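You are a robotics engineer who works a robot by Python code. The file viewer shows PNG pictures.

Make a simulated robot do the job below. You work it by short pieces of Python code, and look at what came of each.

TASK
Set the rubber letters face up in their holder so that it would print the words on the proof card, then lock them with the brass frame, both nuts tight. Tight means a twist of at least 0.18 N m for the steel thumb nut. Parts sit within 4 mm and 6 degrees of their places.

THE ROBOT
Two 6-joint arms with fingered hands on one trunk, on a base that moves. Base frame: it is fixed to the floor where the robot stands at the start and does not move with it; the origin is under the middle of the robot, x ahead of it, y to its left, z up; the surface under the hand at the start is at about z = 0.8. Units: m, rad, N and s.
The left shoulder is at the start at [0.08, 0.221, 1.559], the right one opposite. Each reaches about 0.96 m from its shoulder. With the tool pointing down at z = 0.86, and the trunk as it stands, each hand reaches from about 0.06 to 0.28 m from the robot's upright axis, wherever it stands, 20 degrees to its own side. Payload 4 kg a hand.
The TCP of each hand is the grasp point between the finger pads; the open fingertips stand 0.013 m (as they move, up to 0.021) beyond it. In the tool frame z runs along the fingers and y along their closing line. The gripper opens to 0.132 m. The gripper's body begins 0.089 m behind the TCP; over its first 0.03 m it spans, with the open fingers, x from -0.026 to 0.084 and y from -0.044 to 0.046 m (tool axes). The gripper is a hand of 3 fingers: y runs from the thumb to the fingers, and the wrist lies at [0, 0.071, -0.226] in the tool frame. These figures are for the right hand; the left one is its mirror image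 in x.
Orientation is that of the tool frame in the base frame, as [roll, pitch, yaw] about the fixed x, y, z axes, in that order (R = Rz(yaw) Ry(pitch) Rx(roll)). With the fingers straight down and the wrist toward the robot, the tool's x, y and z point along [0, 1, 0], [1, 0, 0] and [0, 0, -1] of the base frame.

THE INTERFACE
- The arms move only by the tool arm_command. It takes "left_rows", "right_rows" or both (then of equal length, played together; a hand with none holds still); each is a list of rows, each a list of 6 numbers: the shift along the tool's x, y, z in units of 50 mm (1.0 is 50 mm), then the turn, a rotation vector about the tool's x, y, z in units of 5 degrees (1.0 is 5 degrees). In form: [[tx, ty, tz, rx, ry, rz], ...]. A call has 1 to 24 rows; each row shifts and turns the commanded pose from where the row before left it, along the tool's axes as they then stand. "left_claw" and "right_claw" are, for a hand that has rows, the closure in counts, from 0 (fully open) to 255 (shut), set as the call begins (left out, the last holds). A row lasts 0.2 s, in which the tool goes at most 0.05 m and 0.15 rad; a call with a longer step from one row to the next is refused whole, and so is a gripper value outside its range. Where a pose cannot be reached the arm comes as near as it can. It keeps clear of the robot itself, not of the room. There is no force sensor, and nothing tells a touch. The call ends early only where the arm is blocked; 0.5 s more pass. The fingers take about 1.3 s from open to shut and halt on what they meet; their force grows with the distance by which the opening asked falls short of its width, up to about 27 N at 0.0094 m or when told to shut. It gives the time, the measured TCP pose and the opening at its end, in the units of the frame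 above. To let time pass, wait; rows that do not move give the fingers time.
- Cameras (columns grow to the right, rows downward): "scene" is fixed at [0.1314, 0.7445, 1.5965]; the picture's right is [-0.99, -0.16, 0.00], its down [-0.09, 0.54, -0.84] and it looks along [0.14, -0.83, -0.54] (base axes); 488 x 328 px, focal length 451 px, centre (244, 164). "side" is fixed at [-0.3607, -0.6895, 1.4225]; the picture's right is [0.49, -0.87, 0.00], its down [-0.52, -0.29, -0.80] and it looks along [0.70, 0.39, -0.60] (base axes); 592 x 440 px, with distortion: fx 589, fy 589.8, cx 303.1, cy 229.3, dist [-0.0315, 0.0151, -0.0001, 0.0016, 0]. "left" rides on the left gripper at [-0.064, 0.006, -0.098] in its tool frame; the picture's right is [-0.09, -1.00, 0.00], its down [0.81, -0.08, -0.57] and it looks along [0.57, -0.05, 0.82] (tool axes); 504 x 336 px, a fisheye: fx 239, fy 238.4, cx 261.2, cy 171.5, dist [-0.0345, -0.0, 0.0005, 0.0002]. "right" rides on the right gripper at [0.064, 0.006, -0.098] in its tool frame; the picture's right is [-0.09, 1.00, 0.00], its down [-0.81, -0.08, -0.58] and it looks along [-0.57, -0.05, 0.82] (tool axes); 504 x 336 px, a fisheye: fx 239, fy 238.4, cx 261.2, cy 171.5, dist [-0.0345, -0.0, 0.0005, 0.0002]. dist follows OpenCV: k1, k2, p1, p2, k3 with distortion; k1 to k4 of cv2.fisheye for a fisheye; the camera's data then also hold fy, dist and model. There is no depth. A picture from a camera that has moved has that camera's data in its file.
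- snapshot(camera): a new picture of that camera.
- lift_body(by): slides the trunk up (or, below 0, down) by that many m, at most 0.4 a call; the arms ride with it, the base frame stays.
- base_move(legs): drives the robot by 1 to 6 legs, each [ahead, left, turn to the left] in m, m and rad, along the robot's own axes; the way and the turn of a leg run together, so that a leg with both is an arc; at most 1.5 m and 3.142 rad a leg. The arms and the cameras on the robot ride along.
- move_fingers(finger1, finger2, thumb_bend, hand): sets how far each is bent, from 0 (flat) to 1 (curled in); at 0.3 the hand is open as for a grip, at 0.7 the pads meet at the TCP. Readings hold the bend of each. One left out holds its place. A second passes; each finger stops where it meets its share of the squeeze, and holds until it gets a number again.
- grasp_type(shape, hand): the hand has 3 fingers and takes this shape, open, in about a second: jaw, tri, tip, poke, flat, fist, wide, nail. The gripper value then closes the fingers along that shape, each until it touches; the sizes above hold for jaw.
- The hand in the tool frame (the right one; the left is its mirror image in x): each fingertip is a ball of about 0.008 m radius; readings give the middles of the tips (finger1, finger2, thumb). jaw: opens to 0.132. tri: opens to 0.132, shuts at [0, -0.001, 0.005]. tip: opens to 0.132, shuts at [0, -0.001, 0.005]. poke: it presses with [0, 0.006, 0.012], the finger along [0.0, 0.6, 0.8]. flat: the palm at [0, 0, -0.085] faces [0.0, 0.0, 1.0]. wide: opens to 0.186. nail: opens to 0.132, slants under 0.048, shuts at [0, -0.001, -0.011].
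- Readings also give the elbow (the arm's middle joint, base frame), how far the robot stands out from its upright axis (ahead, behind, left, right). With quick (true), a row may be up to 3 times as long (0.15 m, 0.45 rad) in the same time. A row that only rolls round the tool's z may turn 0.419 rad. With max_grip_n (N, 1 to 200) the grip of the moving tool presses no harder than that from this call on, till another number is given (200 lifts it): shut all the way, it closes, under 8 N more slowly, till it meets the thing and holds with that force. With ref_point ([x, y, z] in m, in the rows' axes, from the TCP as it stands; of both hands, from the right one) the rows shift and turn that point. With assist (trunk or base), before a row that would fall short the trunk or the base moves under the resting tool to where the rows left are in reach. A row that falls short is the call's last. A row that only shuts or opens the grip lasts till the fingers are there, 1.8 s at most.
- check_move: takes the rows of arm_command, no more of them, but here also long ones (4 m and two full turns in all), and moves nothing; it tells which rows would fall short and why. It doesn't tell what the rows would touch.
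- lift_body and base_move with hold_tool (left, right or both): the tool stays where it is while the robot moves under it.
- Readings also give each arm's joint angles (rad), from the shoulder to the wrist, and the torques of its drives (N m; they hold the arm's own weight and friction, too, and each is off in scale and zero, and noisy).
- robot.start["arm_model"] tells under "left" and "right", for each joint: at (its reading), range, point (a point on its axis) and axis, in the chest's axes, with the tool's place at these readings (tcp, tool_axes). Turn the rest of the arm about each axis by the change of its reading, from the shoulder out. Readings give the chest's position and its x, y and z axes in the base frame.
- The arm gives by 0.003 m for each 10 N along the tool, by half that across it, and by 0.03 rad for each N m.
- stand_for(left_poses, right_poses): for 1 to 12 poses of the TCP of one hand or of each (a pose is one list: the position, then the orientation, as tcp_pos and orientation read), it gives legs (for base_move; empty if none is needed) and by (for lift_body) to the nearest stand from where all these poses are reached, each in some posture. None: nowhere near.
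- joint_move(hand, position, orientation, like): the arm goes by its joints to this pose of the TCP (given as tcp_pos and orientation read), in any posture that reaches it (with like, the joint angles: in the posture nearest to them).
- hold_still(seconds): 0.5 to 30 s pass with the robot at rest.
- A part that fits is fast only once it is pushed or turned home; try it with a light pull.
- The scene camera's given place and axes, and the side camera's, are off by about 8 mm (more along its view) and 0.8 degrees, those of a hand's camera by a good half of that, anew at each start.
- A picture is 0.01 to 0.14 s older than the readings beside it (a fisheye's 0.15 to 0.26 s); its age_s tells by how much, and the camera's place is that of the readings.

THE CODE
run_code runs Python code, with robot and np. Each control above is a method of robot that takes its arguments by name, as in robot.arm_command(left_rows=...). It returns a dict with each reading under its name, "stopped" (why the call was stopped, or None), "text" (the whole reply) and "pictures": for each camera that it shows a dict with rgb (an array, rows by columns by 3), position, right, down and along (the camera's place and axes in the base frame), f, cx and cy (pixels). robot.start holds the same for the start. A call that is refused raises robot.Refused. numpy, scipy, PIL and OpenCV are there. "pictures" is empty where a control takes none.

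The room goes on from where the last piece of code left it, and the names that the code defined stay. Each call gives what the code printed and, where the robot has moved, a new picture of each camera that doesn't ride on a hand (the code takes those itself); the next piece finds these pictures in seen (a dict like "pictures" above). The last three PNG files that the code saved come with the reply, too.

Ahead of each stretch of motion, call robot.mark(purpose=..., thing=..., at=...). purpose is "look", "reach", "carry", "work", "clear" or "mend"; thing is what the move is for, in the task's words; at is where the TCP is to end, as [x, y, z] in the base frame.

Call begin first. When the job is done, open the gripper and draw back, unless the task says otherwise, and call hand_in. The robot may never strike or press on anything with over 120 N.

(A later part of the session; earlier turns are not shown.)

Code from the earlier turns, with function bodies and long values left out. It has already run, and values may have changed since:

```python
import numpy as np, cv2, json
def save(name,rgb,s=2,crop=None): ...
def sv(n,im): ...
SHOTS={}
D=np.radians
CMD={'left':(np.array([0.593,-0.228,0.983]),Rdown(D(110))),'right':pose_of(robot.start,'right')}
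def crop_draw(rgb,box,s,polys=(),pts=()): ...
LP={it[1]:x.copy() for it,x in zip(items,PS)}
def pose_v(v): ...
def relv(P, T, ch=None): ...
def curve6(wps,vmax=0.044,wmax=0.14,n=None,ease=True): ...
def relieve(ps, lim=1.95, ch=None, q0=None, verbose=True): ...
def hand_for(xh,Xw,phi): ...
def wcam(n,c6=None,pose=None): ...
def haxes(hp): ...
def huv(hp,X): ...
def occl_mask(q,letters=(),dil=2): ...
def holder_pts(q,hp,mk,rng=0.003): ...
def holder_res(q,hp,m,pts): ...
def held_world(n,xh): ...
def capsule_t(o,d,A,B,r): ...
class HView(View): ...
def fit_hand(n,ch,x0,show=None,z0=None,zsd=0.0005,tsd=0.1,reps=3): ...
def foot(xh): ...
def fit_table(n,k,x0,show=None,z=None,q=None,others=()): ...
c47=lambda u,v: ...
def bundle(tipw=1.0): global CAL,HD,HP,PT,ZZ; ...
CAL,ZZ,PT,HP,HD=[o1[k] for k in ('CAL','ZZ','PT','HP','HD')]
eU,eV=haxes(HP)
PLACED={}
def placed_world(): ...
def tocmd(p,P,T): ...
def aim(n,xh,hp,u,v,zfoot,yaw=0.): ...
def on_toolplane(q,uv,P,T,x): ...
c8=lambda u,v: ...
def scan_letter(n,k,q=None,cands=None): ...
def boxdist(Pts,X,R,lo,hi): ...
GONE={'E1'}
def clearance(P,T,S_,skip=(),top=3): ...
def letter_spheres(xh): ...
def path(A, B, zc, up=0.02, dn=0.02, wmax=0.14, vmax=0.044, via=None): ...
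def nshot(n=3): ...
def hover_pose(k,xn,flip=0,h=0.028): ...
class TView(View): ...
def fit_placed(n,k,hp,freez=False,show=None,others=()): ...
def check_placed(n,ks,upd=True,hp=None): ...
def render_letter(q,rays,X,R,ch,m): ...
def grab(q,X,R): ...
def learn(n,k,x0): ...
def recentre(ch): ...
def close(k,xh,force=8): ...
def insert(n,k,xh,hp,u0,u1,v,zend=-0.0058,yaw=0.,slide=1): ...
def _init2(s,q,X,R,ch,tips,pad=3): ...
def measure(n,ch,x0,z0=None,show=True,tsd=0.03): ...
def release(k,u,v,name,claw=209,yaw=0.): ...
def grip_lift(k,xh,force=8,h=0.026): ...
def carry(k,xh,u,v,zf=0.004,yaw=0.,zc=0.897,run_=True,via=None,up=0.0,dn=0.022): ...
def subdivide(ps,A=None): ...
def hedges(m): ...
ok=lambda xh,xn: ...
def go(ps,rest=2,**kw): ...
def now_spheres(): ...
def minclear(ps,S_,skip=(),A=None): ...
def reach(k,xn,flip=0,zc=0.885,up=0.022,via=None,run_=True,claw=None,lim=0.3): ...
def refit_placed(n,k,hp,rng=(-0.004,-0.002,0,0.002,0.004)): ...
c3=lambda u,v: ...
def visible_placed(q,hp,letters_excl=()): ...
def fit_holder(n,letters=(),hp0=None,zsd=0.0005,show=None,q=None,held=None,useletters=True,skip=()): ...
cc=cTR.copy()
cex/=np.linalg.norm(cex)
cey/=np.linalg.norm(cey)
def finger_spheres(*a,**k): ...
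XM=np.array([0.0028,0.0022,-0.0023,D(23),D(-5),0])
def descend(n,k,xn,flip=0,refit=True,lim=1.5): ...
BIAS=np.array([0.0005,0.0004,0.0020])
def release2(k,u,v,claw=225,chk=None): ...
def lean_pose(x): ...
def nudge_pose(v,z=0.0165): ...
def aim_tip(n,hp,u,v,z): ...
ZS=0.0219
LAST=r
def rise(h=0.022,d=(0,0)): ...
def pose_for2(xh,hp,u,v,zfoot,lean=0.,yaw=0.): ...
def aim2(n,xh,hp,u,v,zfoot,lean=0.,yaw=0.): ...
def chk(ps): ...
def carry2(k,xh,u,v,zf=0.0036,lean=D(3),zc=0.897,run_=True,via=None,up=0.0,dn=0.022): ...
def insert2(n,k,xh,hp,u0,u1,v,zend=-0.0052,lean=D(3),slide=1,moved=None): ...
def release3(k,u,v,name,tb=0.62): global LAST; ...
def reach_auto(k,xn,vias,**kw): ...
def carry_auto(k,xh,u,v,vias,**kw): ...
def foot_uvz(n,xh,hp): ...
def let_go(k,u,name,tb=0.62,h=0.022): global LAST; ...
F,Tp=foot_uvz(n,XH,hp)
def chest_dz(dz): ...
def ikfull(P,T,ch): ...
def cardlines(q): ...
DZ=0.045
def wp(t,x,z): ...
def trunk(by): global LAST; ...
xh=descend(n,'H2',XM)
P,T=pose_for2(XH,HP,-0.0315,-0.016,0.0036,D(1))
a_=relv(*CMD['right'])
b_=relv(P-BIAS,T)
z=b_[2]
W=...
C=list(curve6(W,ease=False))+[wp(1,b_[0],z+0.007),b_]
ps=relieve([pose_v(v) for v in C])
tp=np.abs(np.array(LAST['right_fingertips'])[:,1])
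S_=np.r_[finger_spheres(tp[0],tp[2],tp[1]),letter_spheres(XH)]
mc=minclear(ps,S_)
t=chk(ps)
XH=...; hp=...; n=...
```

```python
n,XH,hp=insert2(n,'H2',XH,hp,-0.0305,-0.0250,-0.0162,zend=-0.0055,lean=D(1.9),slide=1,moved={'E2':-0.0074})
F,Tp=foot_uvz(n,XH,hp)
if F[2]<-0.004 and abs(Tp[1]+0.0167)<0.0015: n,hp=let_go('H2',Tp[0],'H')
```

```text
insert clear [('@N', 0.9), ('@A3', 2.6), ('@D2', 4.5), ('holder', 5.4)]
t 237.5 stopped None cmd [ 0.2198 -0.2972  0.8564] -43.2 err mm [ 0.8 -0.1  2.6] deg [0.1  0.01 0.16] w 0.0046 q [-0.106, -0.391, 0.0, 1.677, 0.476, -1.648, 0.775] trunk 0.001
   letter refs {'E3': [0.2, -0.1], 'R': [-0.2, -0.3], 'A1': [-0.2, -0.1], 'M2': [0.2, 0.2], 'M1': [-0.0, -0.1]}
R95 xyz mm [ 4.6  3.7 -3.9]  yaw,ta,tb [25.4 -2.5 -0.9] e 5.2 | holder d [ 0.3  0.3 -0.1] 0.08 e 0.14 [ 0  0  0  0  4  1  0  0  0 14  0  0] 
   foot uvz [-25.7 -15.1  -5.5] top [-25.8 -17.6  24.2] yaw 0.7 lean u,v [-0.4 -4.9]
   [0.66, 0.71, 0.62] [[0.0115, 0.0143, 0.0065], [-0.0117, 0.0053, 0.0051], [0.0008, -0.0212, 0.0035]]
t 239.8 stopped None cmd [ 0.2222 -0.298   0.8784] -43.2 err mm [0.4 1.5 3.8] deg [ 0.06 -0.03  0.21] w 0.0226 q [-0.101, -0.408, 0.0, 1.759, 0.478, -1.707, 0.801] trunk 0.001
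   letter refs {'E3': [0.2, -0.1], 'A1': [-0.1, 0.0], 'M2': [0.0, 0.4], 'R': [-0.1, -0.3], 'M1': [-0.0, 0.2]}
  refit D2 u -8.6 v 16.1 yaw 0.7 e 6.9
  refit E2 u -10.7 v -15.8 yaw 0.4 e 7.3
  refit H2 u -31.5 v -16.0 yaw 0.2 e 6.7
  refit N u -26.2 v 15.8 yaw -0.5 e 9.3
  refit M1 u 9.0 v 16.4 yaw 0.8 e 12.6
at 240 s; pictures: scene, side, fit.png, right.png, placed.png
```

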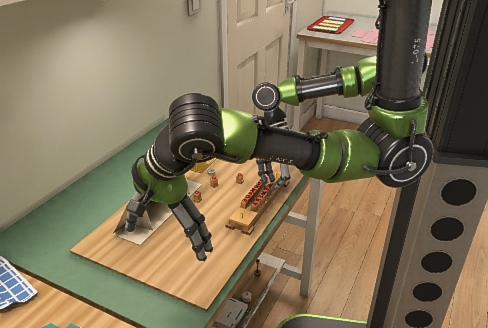

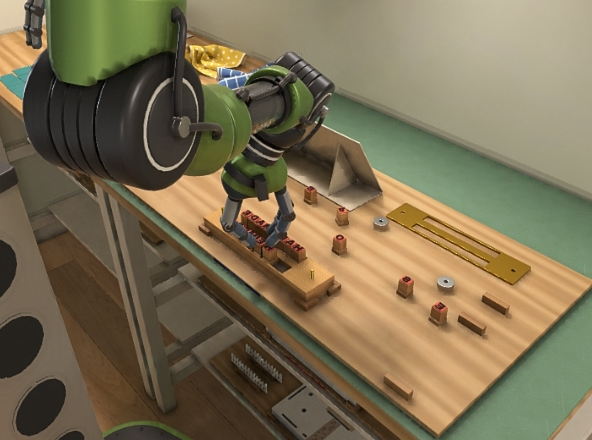

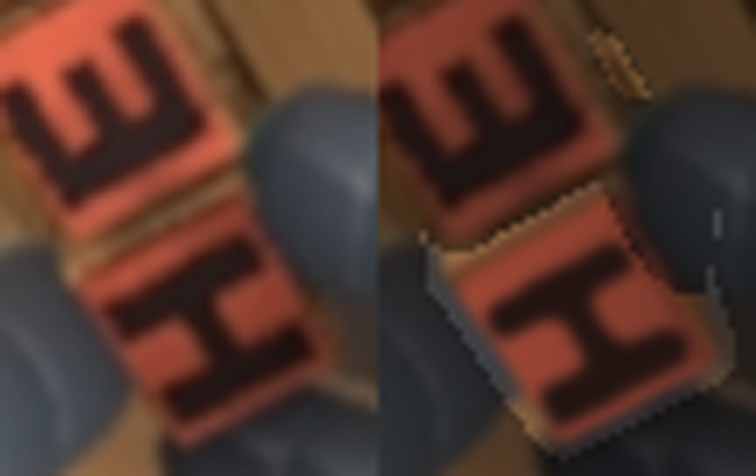

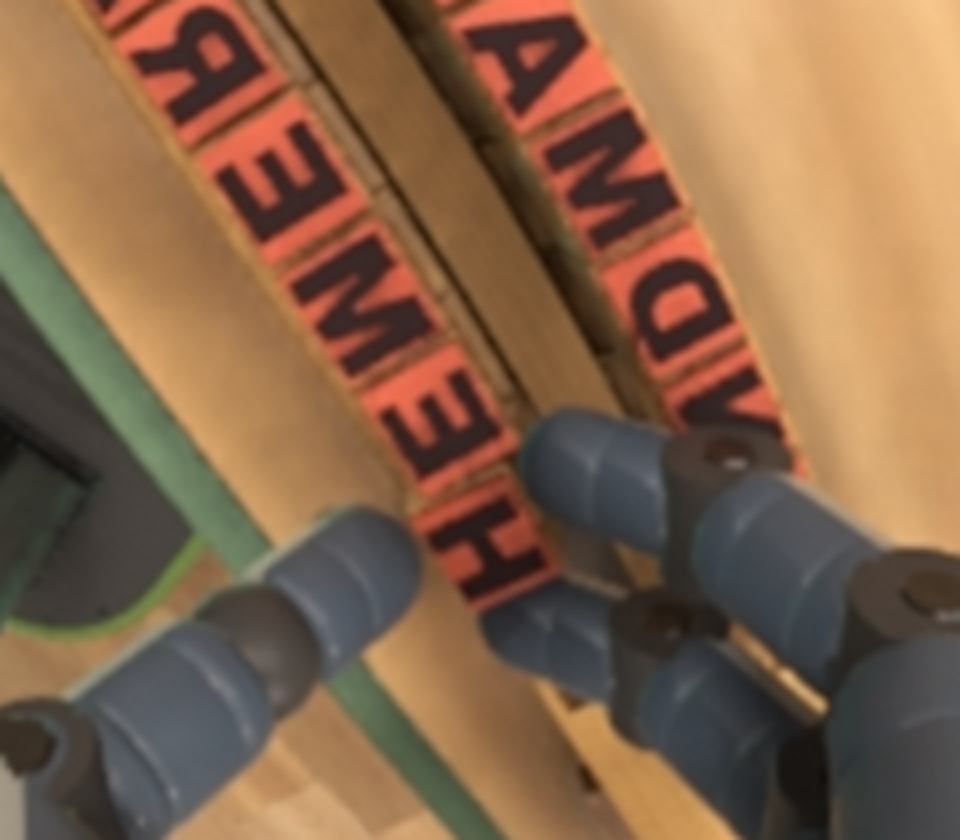

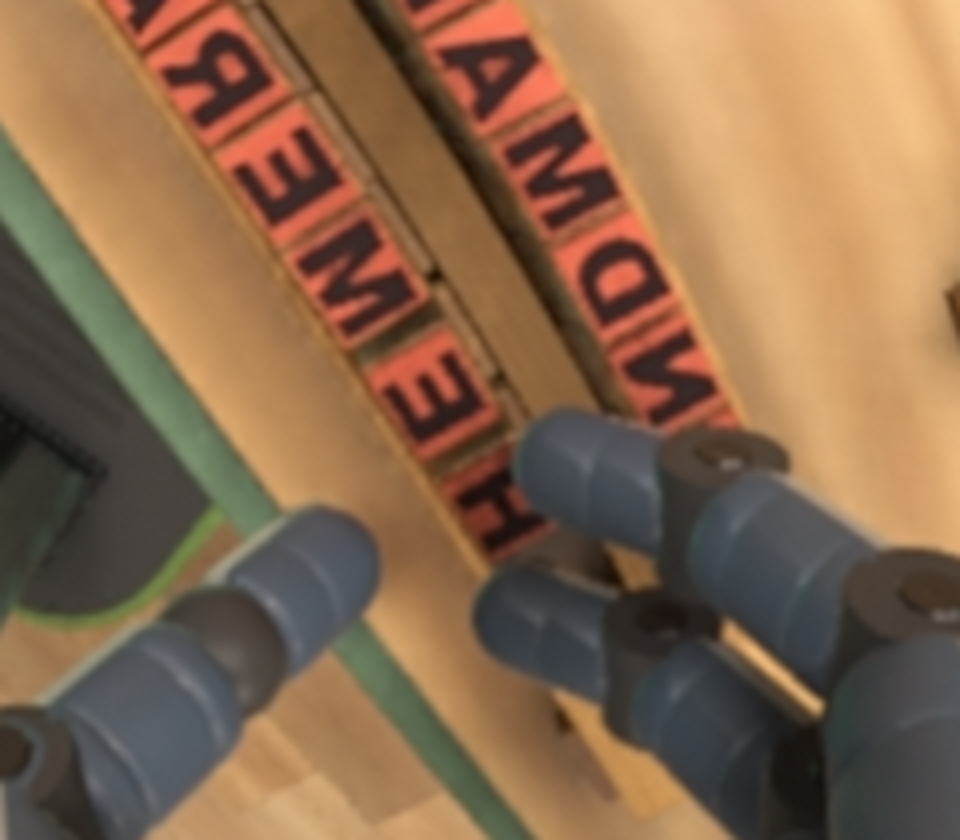

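```python
PLACED['E2']=(-0.0107,-0.0158,ZS,0.)
S_=finger_spheres(0.0195,0.0214)
def card_d(P,T,S_):
    W=P+S_[:,:3]@T.T; d=boxdist(W,cc,np.c_[cex,cey,np.cross(cex,cey)],np.array([-0.005,0,-0.002]),np.array([0.30,0.15,0.002]))-S_[:,3]; i=np.argsort(d)[:3]; return [(np.round(S_[j]*1000).tolist(),round(d[j]*1000,1)) for j in i]
for ta in (-5,-9,0):
  for tb in (0,-4,-8,4,8):
    xn=XM.copy(); xn[4]=D(ta); xn[5]=D(tb)
    P,T=hand_for(xn,np.r_[LP['P'][:2],ZZ['g']],LP['P'][2]); print(ta,tb,card_d(P,T,S_))
```

```text
-5 0 [([0.0, 0.0, -112.0, 40.0], np.float64(-4.5)), ([0.0, -20.0, -112.0, 32.0], np.float64(-0.3)), ([-45.0, 20.0, -140.0, 30.0], np.float64(4.5))]
-5 -4 [([0.0, 0.0, -112.0, 40.0], np.float64(-8.8)), ([0.0, -20.0, -112.0, 32.0], np.float64(-7.4)), ([-45.0, 20.0, -140.0, 30.0], np.float64(-0.5))]
-5 -8 [([0.0, -20.0, -112.0, 32.0], np.float64(-14.3)), ([0.0, 0.0, -112.0, 40.0], np.float64(-11.9)), ([-45.0, 20.0, -140.0, 30.0], np.float64(-6.0))]
-5 4 [([0.0, 0.0, -112.0, 40.0], np.float64(0.8)), ([0.0, -20.0, -112.0, 32.0], np.float64(7.0)), ([-45.0, 20.0, -140.0, 30.0], np.float64(8.9))]
-5 8 [([0.0, 0.0, -112.0, 40.0], np.float64(6.7)), ([-45.0, 20.0, -140.0, 30.0], np.float64(12.9)), ([0.0, -20.0, -112.0, 32.0], np.float64(14.3))]
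-9 0 [([0.0, 0.0, -112.0, 40.0], np.float64(-10.0)), ([0.0, -20.0, -112.0, 32.0], np.float64(-1.5)), ([-45.0, 20.0, -140.0, 30.0], np.float64(-0.3))]
-9 -4 [([0.0, 0.0, -112.0, 40.0], np.float64(-15.2)), ([0.0, -20.0, -112.0, 32.0], np.float64(-9.0)), ([-45.0, 20.0, -140.0, 30.0], np.float64(-4.9))]
-9 -8 [([0.0, 0.0, -112.0, 40.0], np.float64(-18.9)), ([0.0, -20.0, -112.0, 32.0], np.float64(-16.5)), ([-45.0, 20.0, -140.0, 30.0], np.float64(-9.9))]
-9 4 [([0.0, 0.0, -112.0, 40.0], np.float64(-3.9)), ([-45.0, 20.0, -140.0, 30.0], np.float64(3.8)), ([0.0, -20.0, -112.0, 32.0], np.float64(6.0))]
-9 8 [([0.0, 0.0, -112.0, 40.0], np.float64(2.6)), ([-45.0, 20.0, -140.0, 30.0], np.float64(7.4)), ([0.0, -20.0, -112.0, 32.0], np.float64(13.4))]
0 0 [([0.0, 0.0, -112.0, 40.0], np.float64(3.3)), ([0.0, -20.0, -112.0, 32.0], np.float64(3.8)), ([-45.0, 20.0, -140.0, 30.0], np.float64(11.0))]
0 -4 [([0.0, -20.0, -112.0, 32.0], np.float64(-2.5)), ([0.0, 0.0, -112.0, 40.0], np.float64(-0.2)), ([-45.0, 20.0, -140.0, 30.0], np.float64(5.8))]
0 -8 [([0.0, -20.0, -112.0, 32.0], np.float64(-7.9)), ([0.0, 0.0, -112.0, 40.0], np.float64(-3.0)), ([-45.0, 20.0, -140.0, 30.0], np.float64(0.2))]
0 4 [([0.0, 0.0, -112.0, 40.0], np.float64(7.8)), ([0.0, -20.0, -112.0, 32.0], np.float64(10.4)), ([-45.0, 20.0, -140.0, 30.0], np.float64(15.7))]
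0 8 [([0.0, 0.0, -112.0, 40.0], np.float64(12.9)), ([0.0, -20.0, -112.0, 32.0], np.float64(17.2)), ([-45.0, 20.0, -140.0, 30.0], np.float64(20.0))]
at 240 s; pictures: none, as the robot has not moved
```

```python
XP=XM.copy(); XP[4]=D(-2.5); XP[5]=D(3.5)
P,T=hand_for(XP,np.r_[LP['P'][:2],ZZ['g']],LP['P'][2]); print('corner in tool',np.round(T.T@(cc-P)*1000,1),clearance(P,T,S_,skip=('P',)))
ps=reach('P',XP,up=0,run_=False)
for p_ in ps[-10:]: print(np.round(p_[0],3),np.round(p_[1].T@(cc-p_[0])*1000),clearance(p_[0],p_[1],S_,top=2))
print(chk(ps))
```

```text
corner in tool [ -44.1  -15.9 -108.2] [('card', 3.5), ('n1', 20.3), ('B', 38.4)]
22 rows; lean max 4.1 end 0.0 elbow min 1.40 j6 -1.95..-1.18 |j7| 1.66 err 0.0000
  reach clear [('@H2', 8.3), ('@N', 10.6), ('@A3', 10.7), ('@E2', 11.1)]
[ 0.332 -0.327  0.887] [-105.   52.  -56.] [('O', 35.2), ('P', 54.4)]
[ 0.34  -0.329  0.887] [-102.   36.  -57.] [('O', 33.6), ('P', 50.9)]
[ 0.349 -0.331  0.887] [-97.  21. -57.] [('O', 34.2), ('P', 47.7)]
[ 0.357 -0.334  0.887] [-90.   9. -58.] [('O', 37.7), ('P', 44.4)]
[ 0.366 -0.336  0.887] [-82.  -2. -58.] [('P', 38.7), ('O', 43.7)]
[ 0.374 -0.338  0.887] [-72. -10. -59.] [('P', 35.2), ('card', 48.4)]
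[ 0.383 -0.34   0.887] [-62. -15. -59.] [('P', 33.3), ('card', 41.4)]
[ 0.391 -0.342  0.881] [-53. -18. -65.] [('P', 27.3), ('card', 31.0)]
[ 0.4   -0.345  0.87 ] [-43. -18. -76.] [('card', 16.8), ('P', 19.7)]
[ 0.4   -0.345  0.864] [-44. -17. -82.] [('card', 13.1), ('P', 15.0)]
every row is in reach
at 240 s; pictures: scene, side
```

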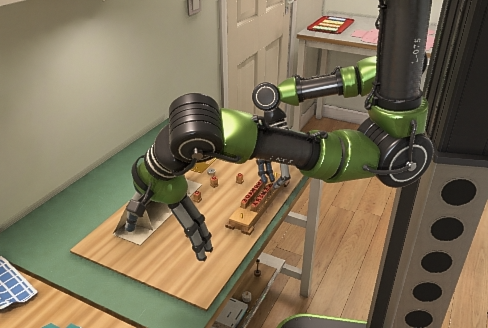

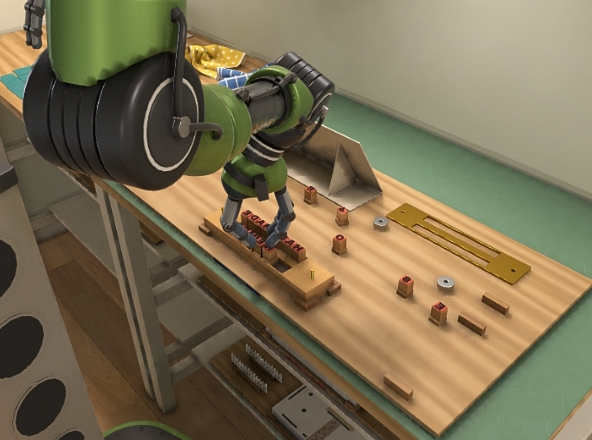

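```python
n=reach('P',XP,up=0,claw=209)
x,im=scan_letter(n,'P'); sv('fit.png',im)
```

```text
22 rows; lean max 4.1 end 0.0 elbow min 1.40 j6 -1.95..-1.18 |j7| 1.66 err 0.0000
  reach clear [('@H2', 8.3), ('@N', 10.6), ('@A3', 10.7), ('@E2', 11.1)]
t 241.1 stopped None cmd [ 0.2475 -0.3046  0.887 ] -20.2 err mm [0.2 0.5 4.2] deg [ 0.12  0.32 -0.04] w 0.0231 q [-0.115, -0.3, 0.0, 1.709, 0.319, -1.925, 0.478] trunk 0.001
t 245.5 stopped None cmd [ 0.3996 -0.3447  0.8639] 117.5 err mm [2.3 0.3 2.4] deg [ 0.08 -0.08 -0.04] w 0.0231 q [-0.19, -0.07, 0.0, 1.424, -0.644, -1.19, -1.649] trunk 0.001
R98 P [(np.float64(9.4), 136), (np.float64(21.4), -134), (np.float64(22.1), -50), (np.float64(22.1), 45)] [ 0.3975 -0.3436]
at 246 s; pictures: scene, side, right.png, fit.png
```

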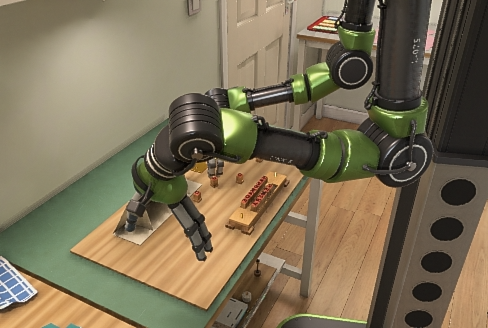

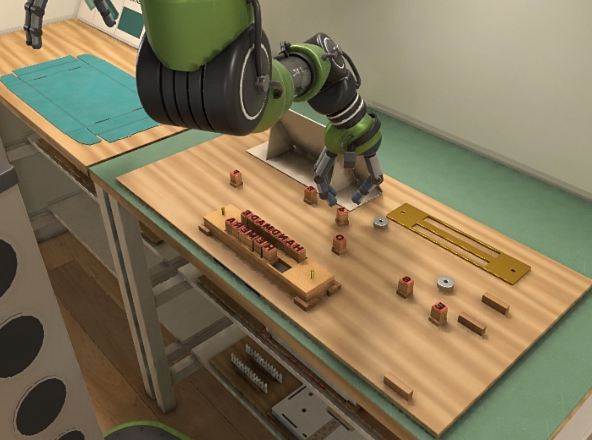

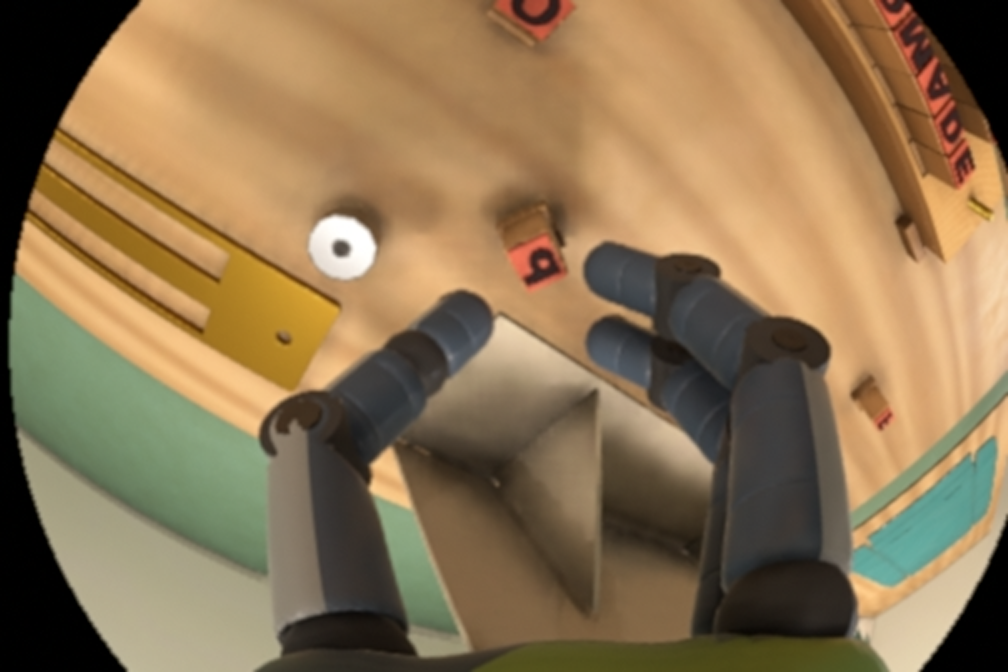

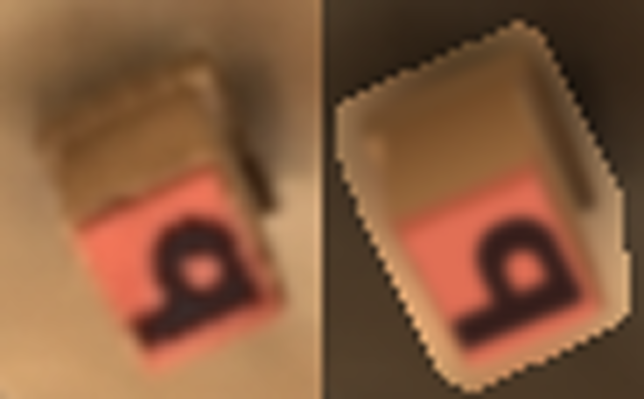

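```python
x,v,im=learn(n,'P',x); recentre('P'); x,e=fit_table(n,'P',x,'fit.png'); print(x,np.degrees(x[2]),e); sv('a.png',im)
LP['P']=x
P,T=hand_for(XP,np.r_[x[:2],ZZ['g']],x[2]); print('corner in tool',np.round(T.T@(cc-P)*1000,1),clearance(P,T,S_,skip=('P',)))
q=wcam(n); sv('b.png',crop_draw(q['rgb'],(0,0,504,336),2,cardlines(q),[]))
KEEP_P=n
```

```text
learned P [ 0.3979 -0.3428] 136.1 e 9.1 8.7 box [-6.1  4.6 -5.6  6.1]
[ 0.3975343  -0.34346716  2.37174041] 135.89071585454298 9.149681325120252
corner in tool [ -44.9  -12.4 -108. ] [('card', 3.2), ('n1', 19.6), ('B', 36.3)]
at 246 s; pictures: fit.png, a.png, b.png
```

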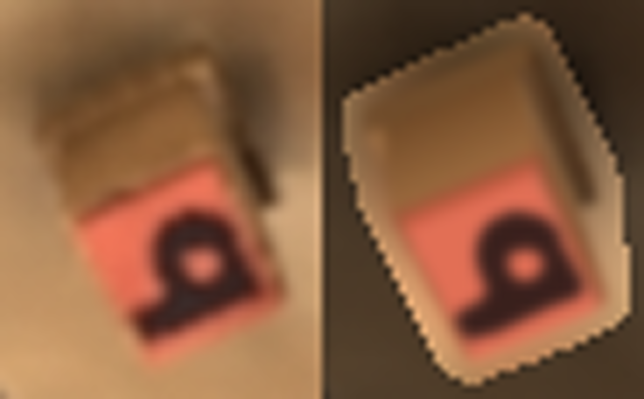

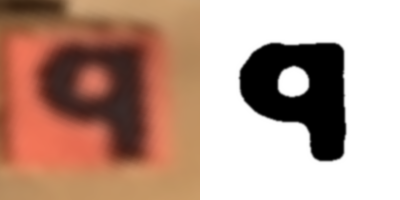

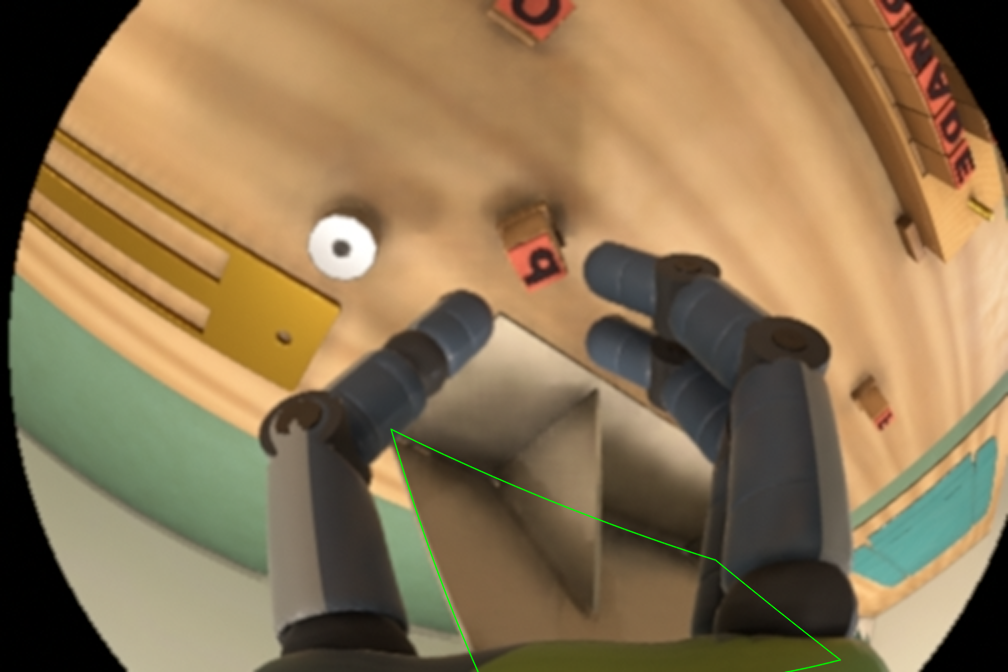

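```python
xh=descend(n,'P',XP)
if ok(xh,XP): XH=grip_lift('P',xh)
```

```text
P [ 0.3975 -0.3435] 136.1 e 9.1 moved [0. 0.]
clear [('card', 3.2), ('n1', 20.0), ('B', 36.1)]
t 246.6 stopped None cmd [ 0.3992 -0.3446  0.8352] 113.2 err mm [0.2 0.1 0.9] deg [-0.17  0.03 -0.12] w 0.0231 q [-0.199, -0.028, 0.0, 1.286, -0.675, -1.171, -1.517] trunk 0.001
  before closing xyz mm [ 4.   2.1 -2.8]  yaw,ta,tb [24.5 -2.6  3.6] e 4.9 | by table height [ 4.6  2.1 -3.7]
t 247.9 stopped None cmd [ 0.3992 -0.3446  0.8352] 113.2 err mm [0.3 0.  1.1] deg [-0.1  -0.13 -0.12] w 0.003 q [-0.199, -0.028, 0.0, 1.286, -0.675, -1.171, -1.517] trunk 0.001
t 249.4 stopped None cmd [ 0.3992 -0.3446  0.8612] 113.2 err mm [0.5 0.2 2.8] deg [-0.1  -0.13 -0.12] w 0.0027 q [-0.197, -0.056, 0.0, 1.4, -0.656, -1.237, -1.574] trunk 0.001
  tips [[0.0123, 0.013, 0.0059], [-0.012, 0.0068, 0.0036], [0.0005, -0.0104, 0.004]]
  held xyz mm [ 4.7  3.7 -4.7]  yaw,ta,tb [25.7 -5.5  0.6] e 5.1 foot [ 3.8  1.1 25. ]
at 249 s; pictures: scene, side, fit.png, right.png
```

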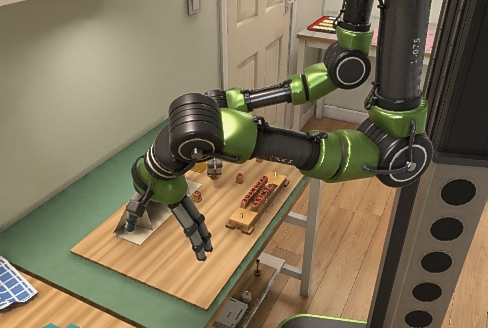

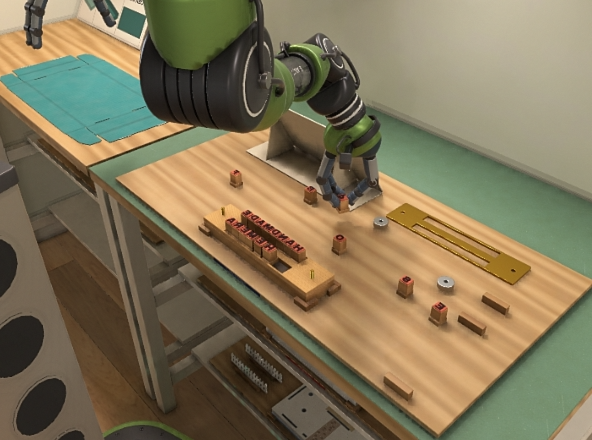

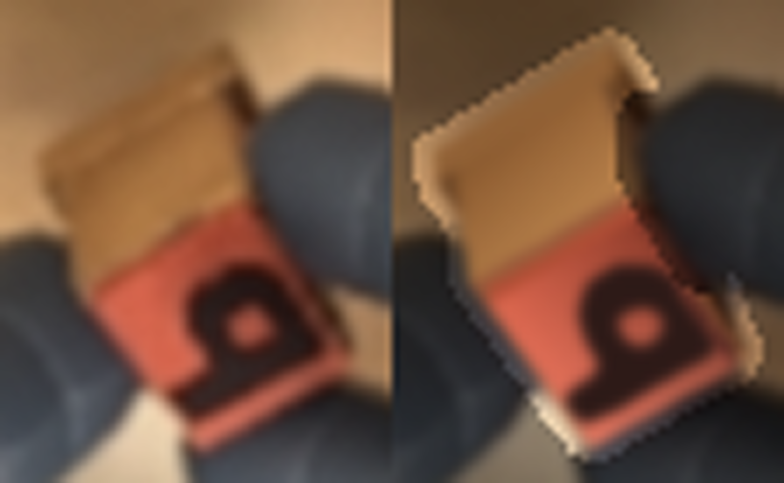

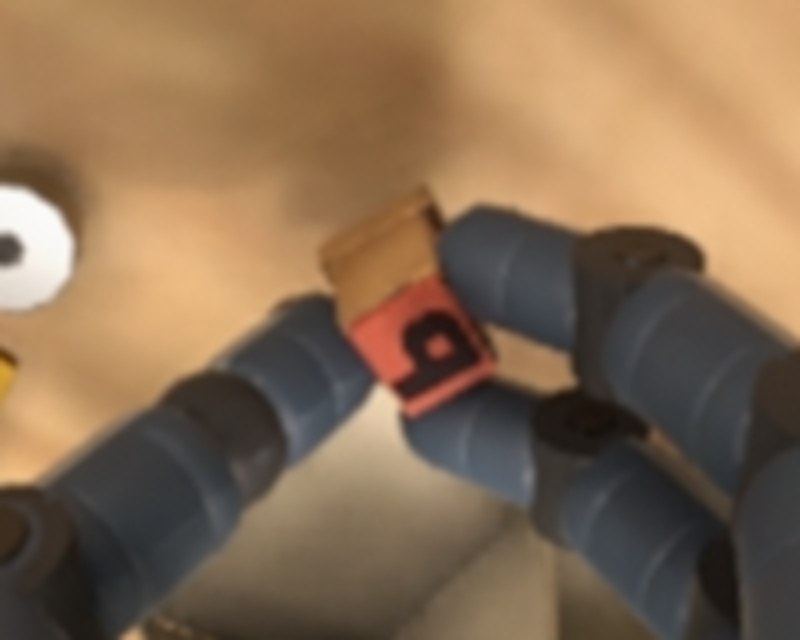

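```python
XH0=XH.copy()
n,XH,hp=carry_auto('P',XH,-0.054,-0.016,[None,[(0.5,(0.31,-0.33))]],lean=D(1.5))
for k in ('H2','E2','M2'): o=refit_placed(n,k,hp)
```

```text
22 rows; lean max 5.6 end 0.0 elbow min 1.49 j6 -1.95..-1.38 |j7| 1.51 err 0.0000
  carry clear [('holder', 2.9), ('@H1', 5.8), ('@H2', 5.8), ('@A3', 6.4)]
   None every row is in reach
22 rows; lean max 5.6 end 0.0 elbow min 1.49 j6 -1.95..-1.38 |j7| 1.51 err 0.0000
  carry clear [('holder', 2.9), ('@H1', 5.8), ('@H2', 5.8), ('@A3', 6.4)]
t 250.6 stopped None cmd [ 0.371  -0.3417  0.899 ] 89.6 err mm [ 1.2 -0.6  4.6] deg [-0.29  0.09  0.03] w 0.003 q [-0.227, -0.089, 0.0, 1.553, -0.618, -1.599, -1.304] trunk 0.001
t 255.3 stopped None cmd [ 0.2115 -0.3249  0.8656] -44.1 err mm [1.1 0.6 3.7] deg [ 0.05 -0.1  -0.1 ] w 0.003 q [0.0, -0.419, 0.0, 1.73, 0.424, -1.716, 0.724] trunk 0.001
   letter refs {'M2': [-0.1, 0.3], 'E2': [0.1, -0.1], 'D2': [-0.1, -0.0], 'N': [-0.0, -0.2], 'A3': [0.2, -0.2]}
R101 xyz mm [ 5.1  4.  -5.3]  yaw,ta,tb [26.2 -3.9  1.2] e 4.8 | holder d [-0.7  0.5 -0.1] -0.02 e 0.05 [0 0 0 0 1 0 0 0 0 5 0 0] 
   foot uvz [-52.6 -14.9   6. ] top [-52.9 -16.5  35.7] yaw 0.6 lean u,v [-0.7 -3.1]
  refit H2 u -31.3 v -15.7 yaw -0.4 e 8.1
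  refit E2 u -10.6 v -15.9 yaw 0.5 e 8.0
  refit M2 u 10.2 v -15.8 yaw 0.3 e 10.0
at 255 s; pictures: scene, side, hold.png, fit.png
```

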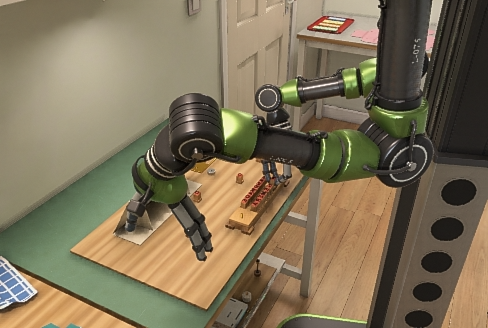

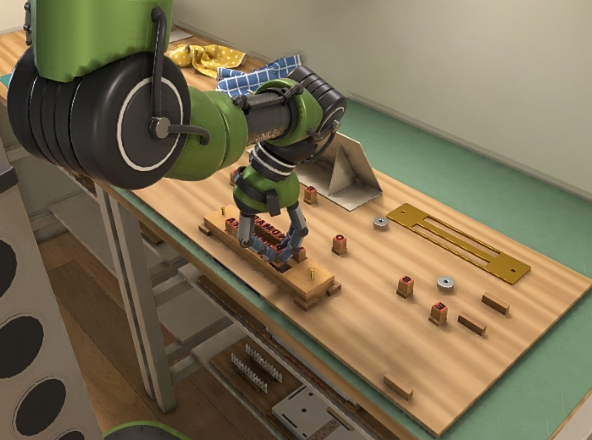

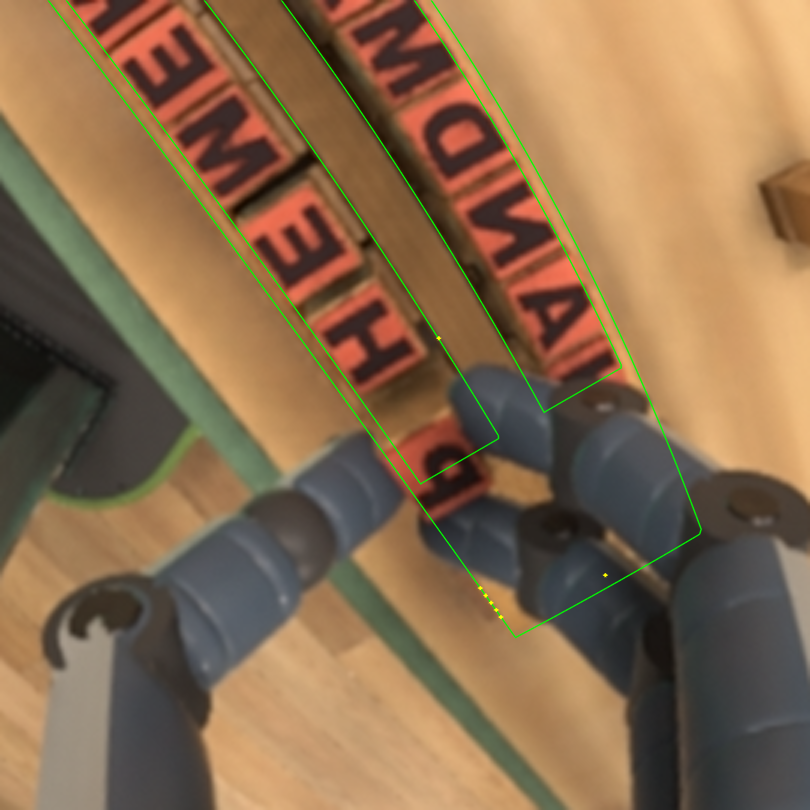

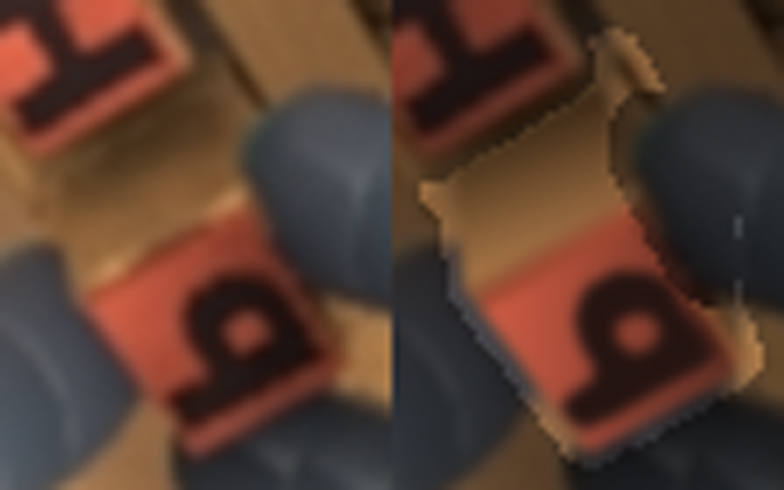

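```python
XH[4]=D(-4.7)
n,XH,hp=insert2(n,'P',XH,hp,-0.0535,-0.0436,-0.0162,zend=-0.0055,lean=D(2.2),slide=2,moved={'E2':-0.0078,'H2':-0.0257})
for k in ('H2','E2','M2'): o=refit_placed(n,k,hp)
save('right.png',SHOTS[n]['rgb'],4,(150,20,390,230))
```

```text
insert clear [('@H1', 1.1), ('@A3', 1.5), ('holder', 3.9), ('@N', 6.0)]
t 257.0 stopped None cmd [ 0.2136 -0.3157  0.8542] -44.6 err mm [-0.5 -1.5  3.3] deg [-0.13  0.11  0.08] w 0.003 q [-0.054, -0.398, 0.0, 1.679, 0.436, -1.67, 0.773] trunk 0.001
   letter refs {'M2': [0.0, 0.4], 'M1': [-0.1, -0.1], 'E3': [0.1, -0.1], 'E2': [-2.5, 0.0]}
R102 xyz mm [ 5.5  3.6 -5.9]  yaw,ta,tb [26.  -2.6 -0.7] e 4.9 | holder d [-1.5 -0.3 -0.1] -0.11 e 0.22 [ 0  0  0  0  1  0  0  1  0 11  0  0] 
   foot uvz [-45.3 -15.1  -5.2] top [-44.2 -17.3  24.5] yaw -0.0 lean u,v [ 2.1 -4.1]
  refit H2 u -28.1 v -15.7 yaw -0.3 e 10.6
  refit E2 u -10.3 v -15.8 yaw 1.4 e 9.9
  refit M2 u 10.4 v -15.7 yaw 0.6 e 11.2
at 257 s; pictures: scene, side, hold.png, fit.png, right.png
```

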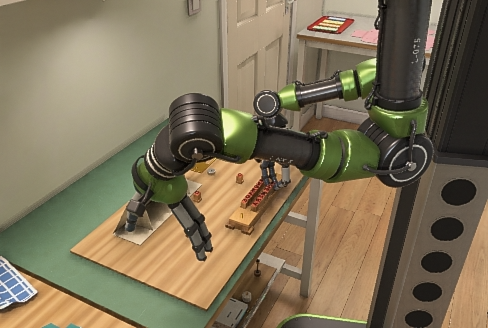

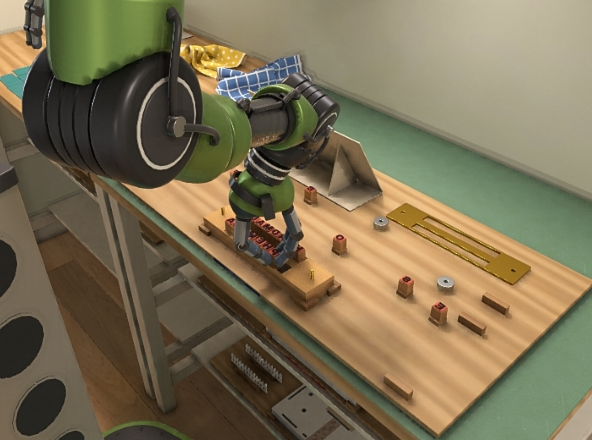

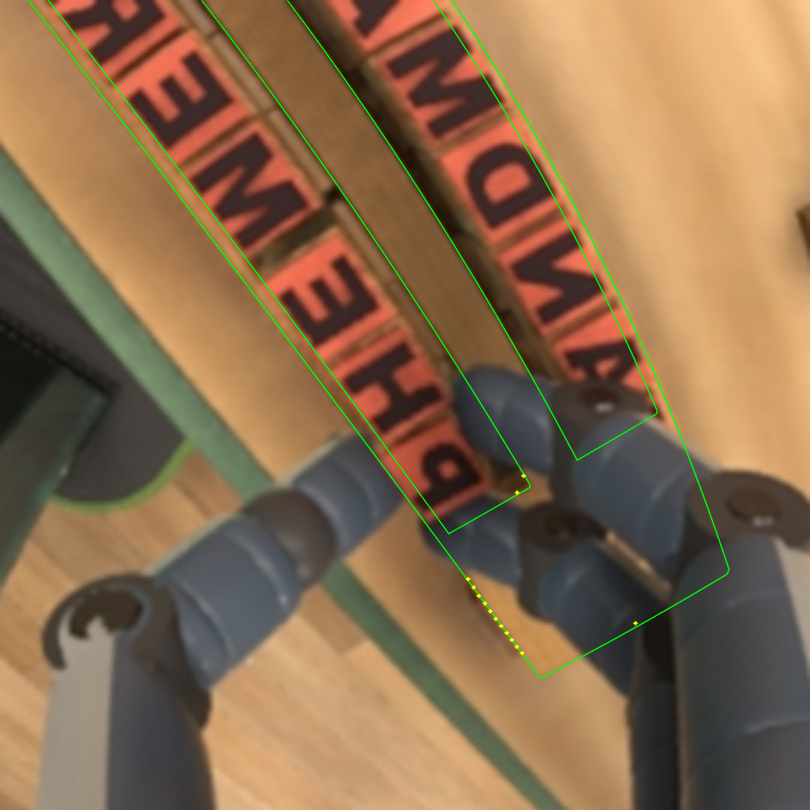

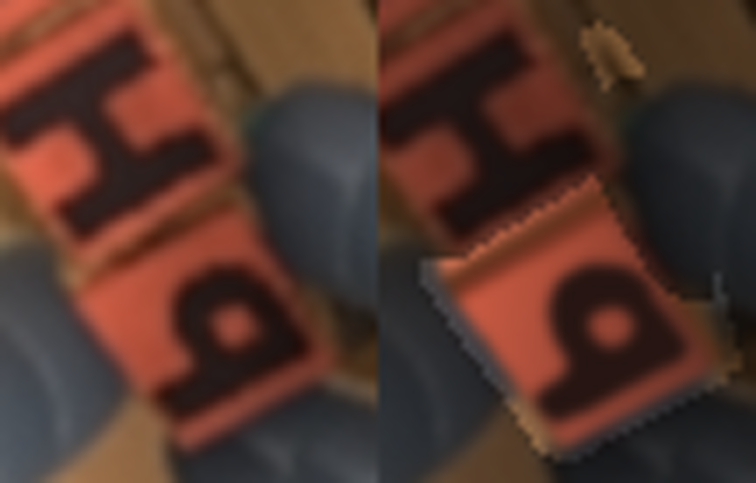

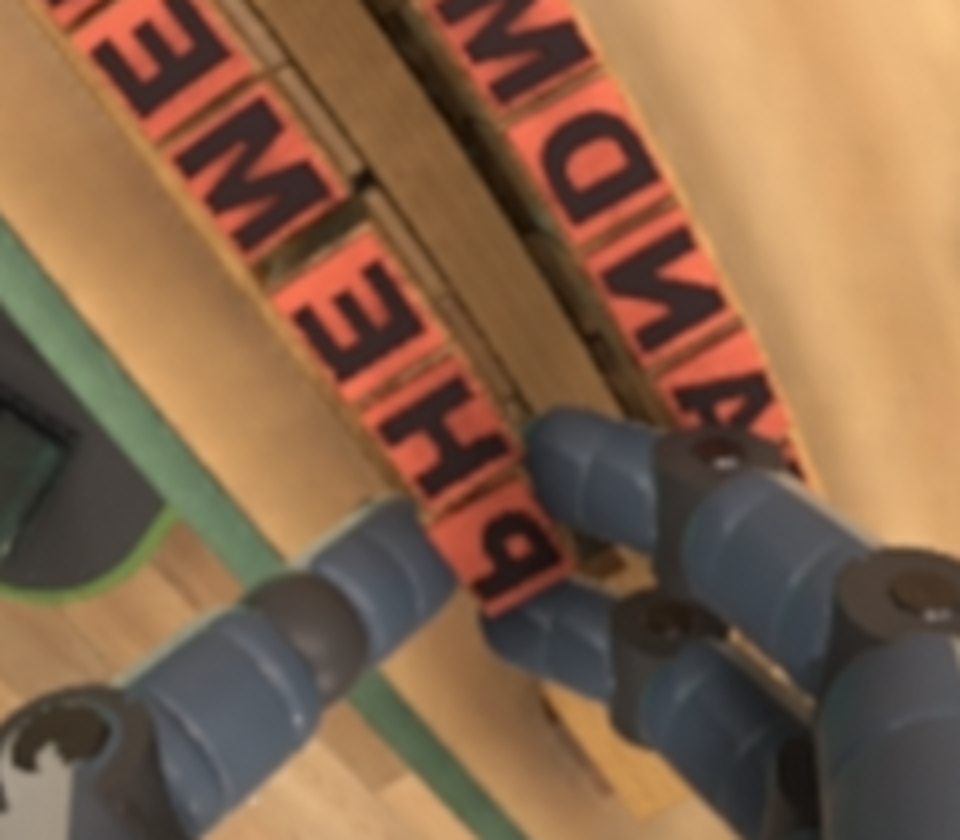

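```python
P,T=CMD['right']
go([(P+eU*0.0013,T),(P+eU*0.0026,T)],rest=1)
PLACED['E2']=(-0.008,-0.0158,ZS,0.); PLACED['H2']=(-0.026,-0.0158,ZS,0.)
n=nshot(); XH,hp=measure(n,'P',XH,z0=XH[2])
for k in ('H2','E2','M2'): o=refit_placed(n,k,hp)
save('right.png',SHOTS[n]['rgb'],4,(150,20,390,230))
```

```text
t 258.0 stopped None cmd [ 0.2144 -0.3133  0.8542] -44.6 err mm [-0.1  0.6  3.5] deg [-0.13  0.03  0.02] w 0.003 q [-0.063, -0.396, 0.0, 1.677, 0.44, -1.667, 0.782] trunk 0.001
   letter refs {'M2': [0.0, 0.3], 'E3': [0.1, -0.1], 'M1': [-0.1, -0.0], 'E2': [-0.1, -0.2], 'D2': [-0.1, 0.3]}
R103 xyz mm [ 5.8  3.7 -6.4]  yaw,ta,tb [25.8 -2.5 -0.1] e 4.5 | holder d [-0.3 -0.9  0.1] -0.14 e 0.09 [ 0  0  0  0  2  0  0  0  0 14  0  0] 
   foot uvz [-42.2 -15.   -4.6] top [-41.5 -17.2  25.1] yaw -0.3 lean u,v [ 1.4 -4.3]
  refit H2 u -25.8 v -15.8 yaw -0.7 e 10.4
  refit E2 u -8.1 v -16.0 yaw 1.1 e 9.7
  refit M2 u 10.4 v -15.8 yaw 0.6 e 10.8
at 258 s; pictures: scene, side, hold.png, fit.png, right.png
```

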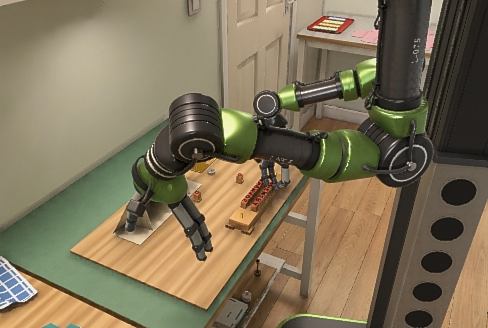

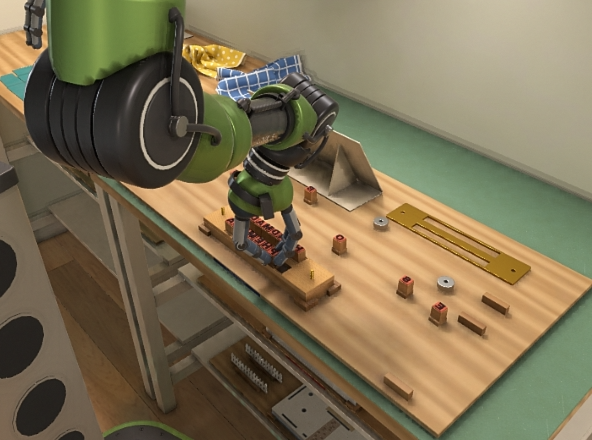

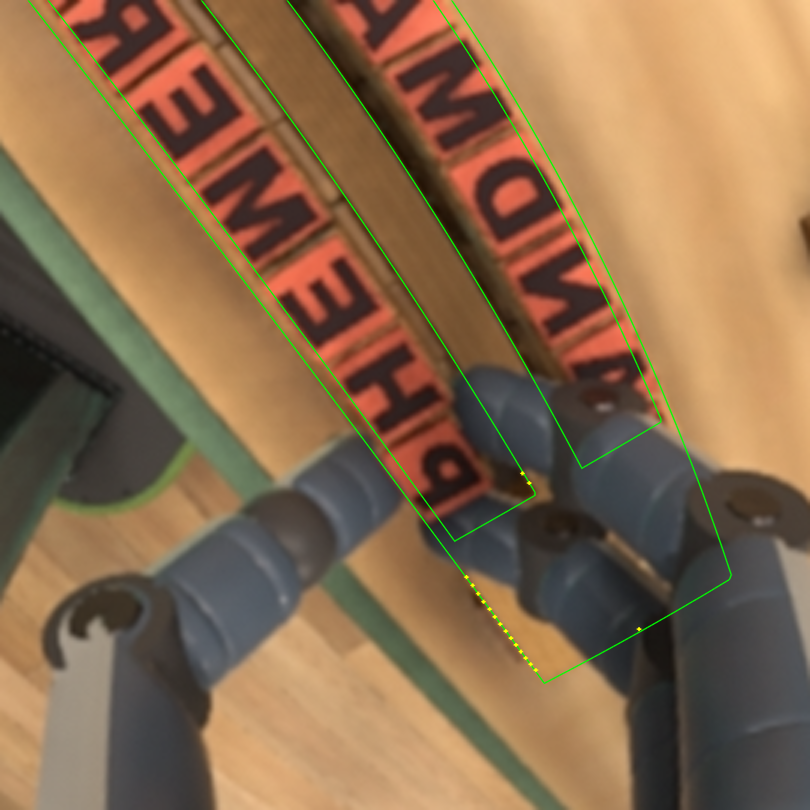

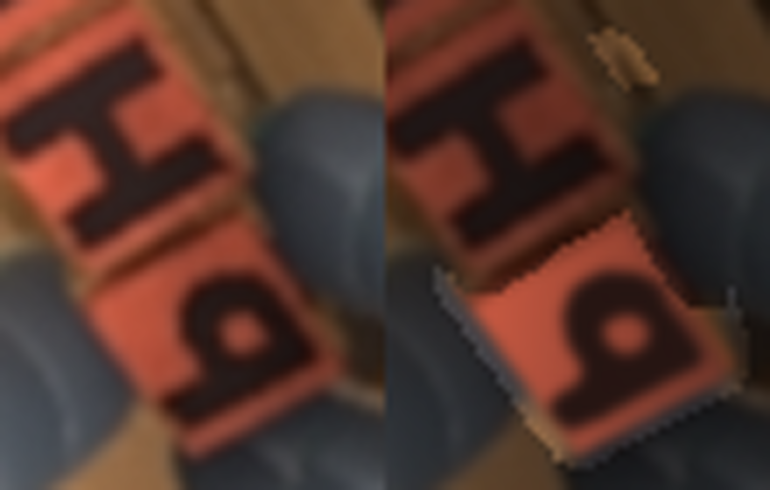

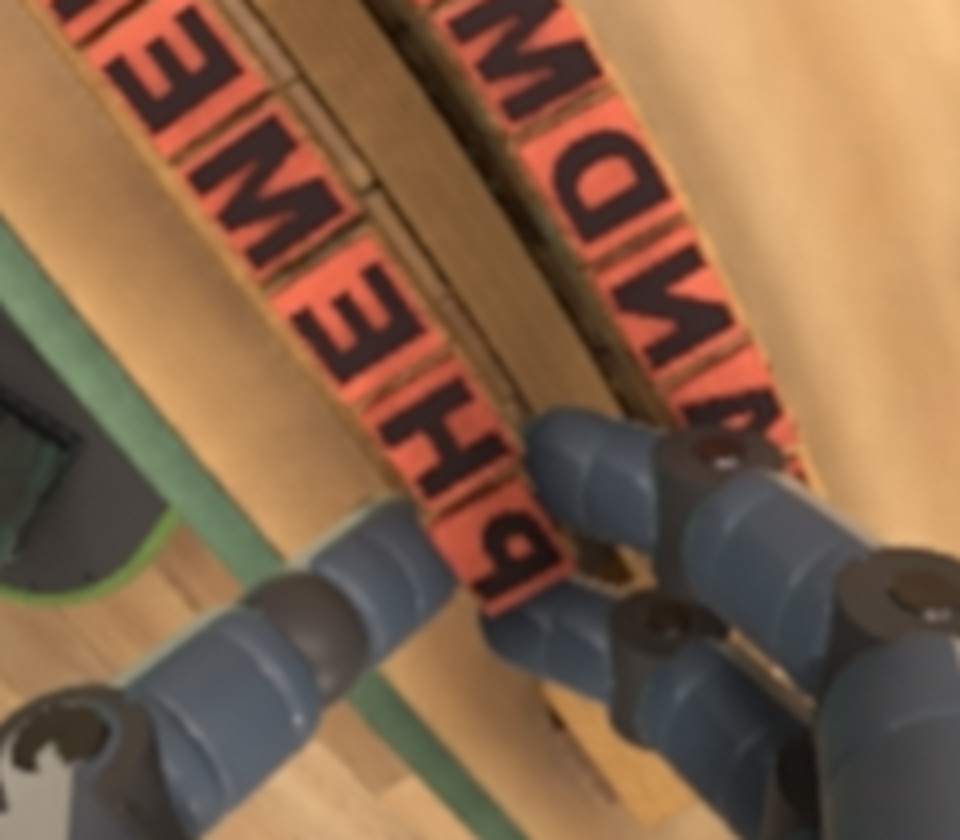

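```python
def let_go(k,u,name,tb=0.62,h=0.022):
    global LAST
    P,T=CMD['right']
    robot.mark(purpose='clear',thing='rubber letter '+name,at=(P+eV*0.003+[0,0,h]).tolist())
    r=robot.move_fingers(thumb_bend=tb,hand='right'); LAST=r; print('  ',r['right_bend'],r['right_fingertips'])
    n=nshot(); save('right.png',SHOTS[n]['rgb'],4,(150,20,390,230))
    go([(P+eV*0.0012-eU*0.001+[0,0,0.001],T),(P+eV*0.002-eU*0.0015+[0,0,0.005],T),(P+eV*0.0025-eU*0.0015+[0,0,0.012],T),(P+eV*0.0025-eU*0.0015+[0,0,h],T)],rest=1)
    PLACED[k]=(u,-0.016,ZS,0.)
    n=nshot(); hp,eh,cnt=fit_holder(n,placed_world(),zsd=0.0003,skip=(k,))
    for j in sorted(PLACED,key=lambda j:abs(PLACED[j][0]-u-0.012))[:6]:
        o=refit_placed(n,j,hp)
        if j==k and abs(o[1]+0.016)<0.0015: PLACED[k]=(o[0],o[1],ZS,o[3])
    save('placed.png',SHOTS[n]['rgb'],4,(150,20,390,230)); return n,hp
PLACED['E2']=(-0.0081,-0.0159,ZS,0.); PLACED['H2']=(-0.0258,-0.0158,ZS,0.)
n,hp=let_go('P',-0.0435,'P')
```

```text
[0.66, 0.71, 0.63] [[0.0125, 0.0139, 0.0062], [-0.012, 0.0068, 0.0036], [-0.0002, -0.0196, 0.0032]]
t 260.3 stopped None cmd [ 0.2163 -0.3155  0.8762] -44.6 err mm [0.4 0.1 2.5] deg [-0.13  0.03  0.02] w 0.0214 q [-0.059, -0.412, 0.0, 1.756, 0.442, -1.726, 0.805] trunk 0.001
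   letter refs {'M1': [-0.1, -0.0], 'M2': [0.1, 0.2], 'E3': [0.3, -0.2], 'D2': [-0.2, 0.4], 'E2': [0.9, -0.3]}
  refit N u -26.3 v 16.0 yaw -0.4 e 9.3
  refit H2 u -25.2 v -16.5 yaw -0.2 e 8.1
  refit P u -43.0 v -15.5 yaw -1.4 e 9.5
  refit A3 u -44.2 v 16.2 yaw -0.0 e 10.0
  refit D2 u -8.7 v 16.3 yaw 1.4 e 7.9
  refit E2 u -7.2 v -16.2 yaw 1.1 e 7.6
at 260 s; pictures: scene, side, right.png, placed.png
```

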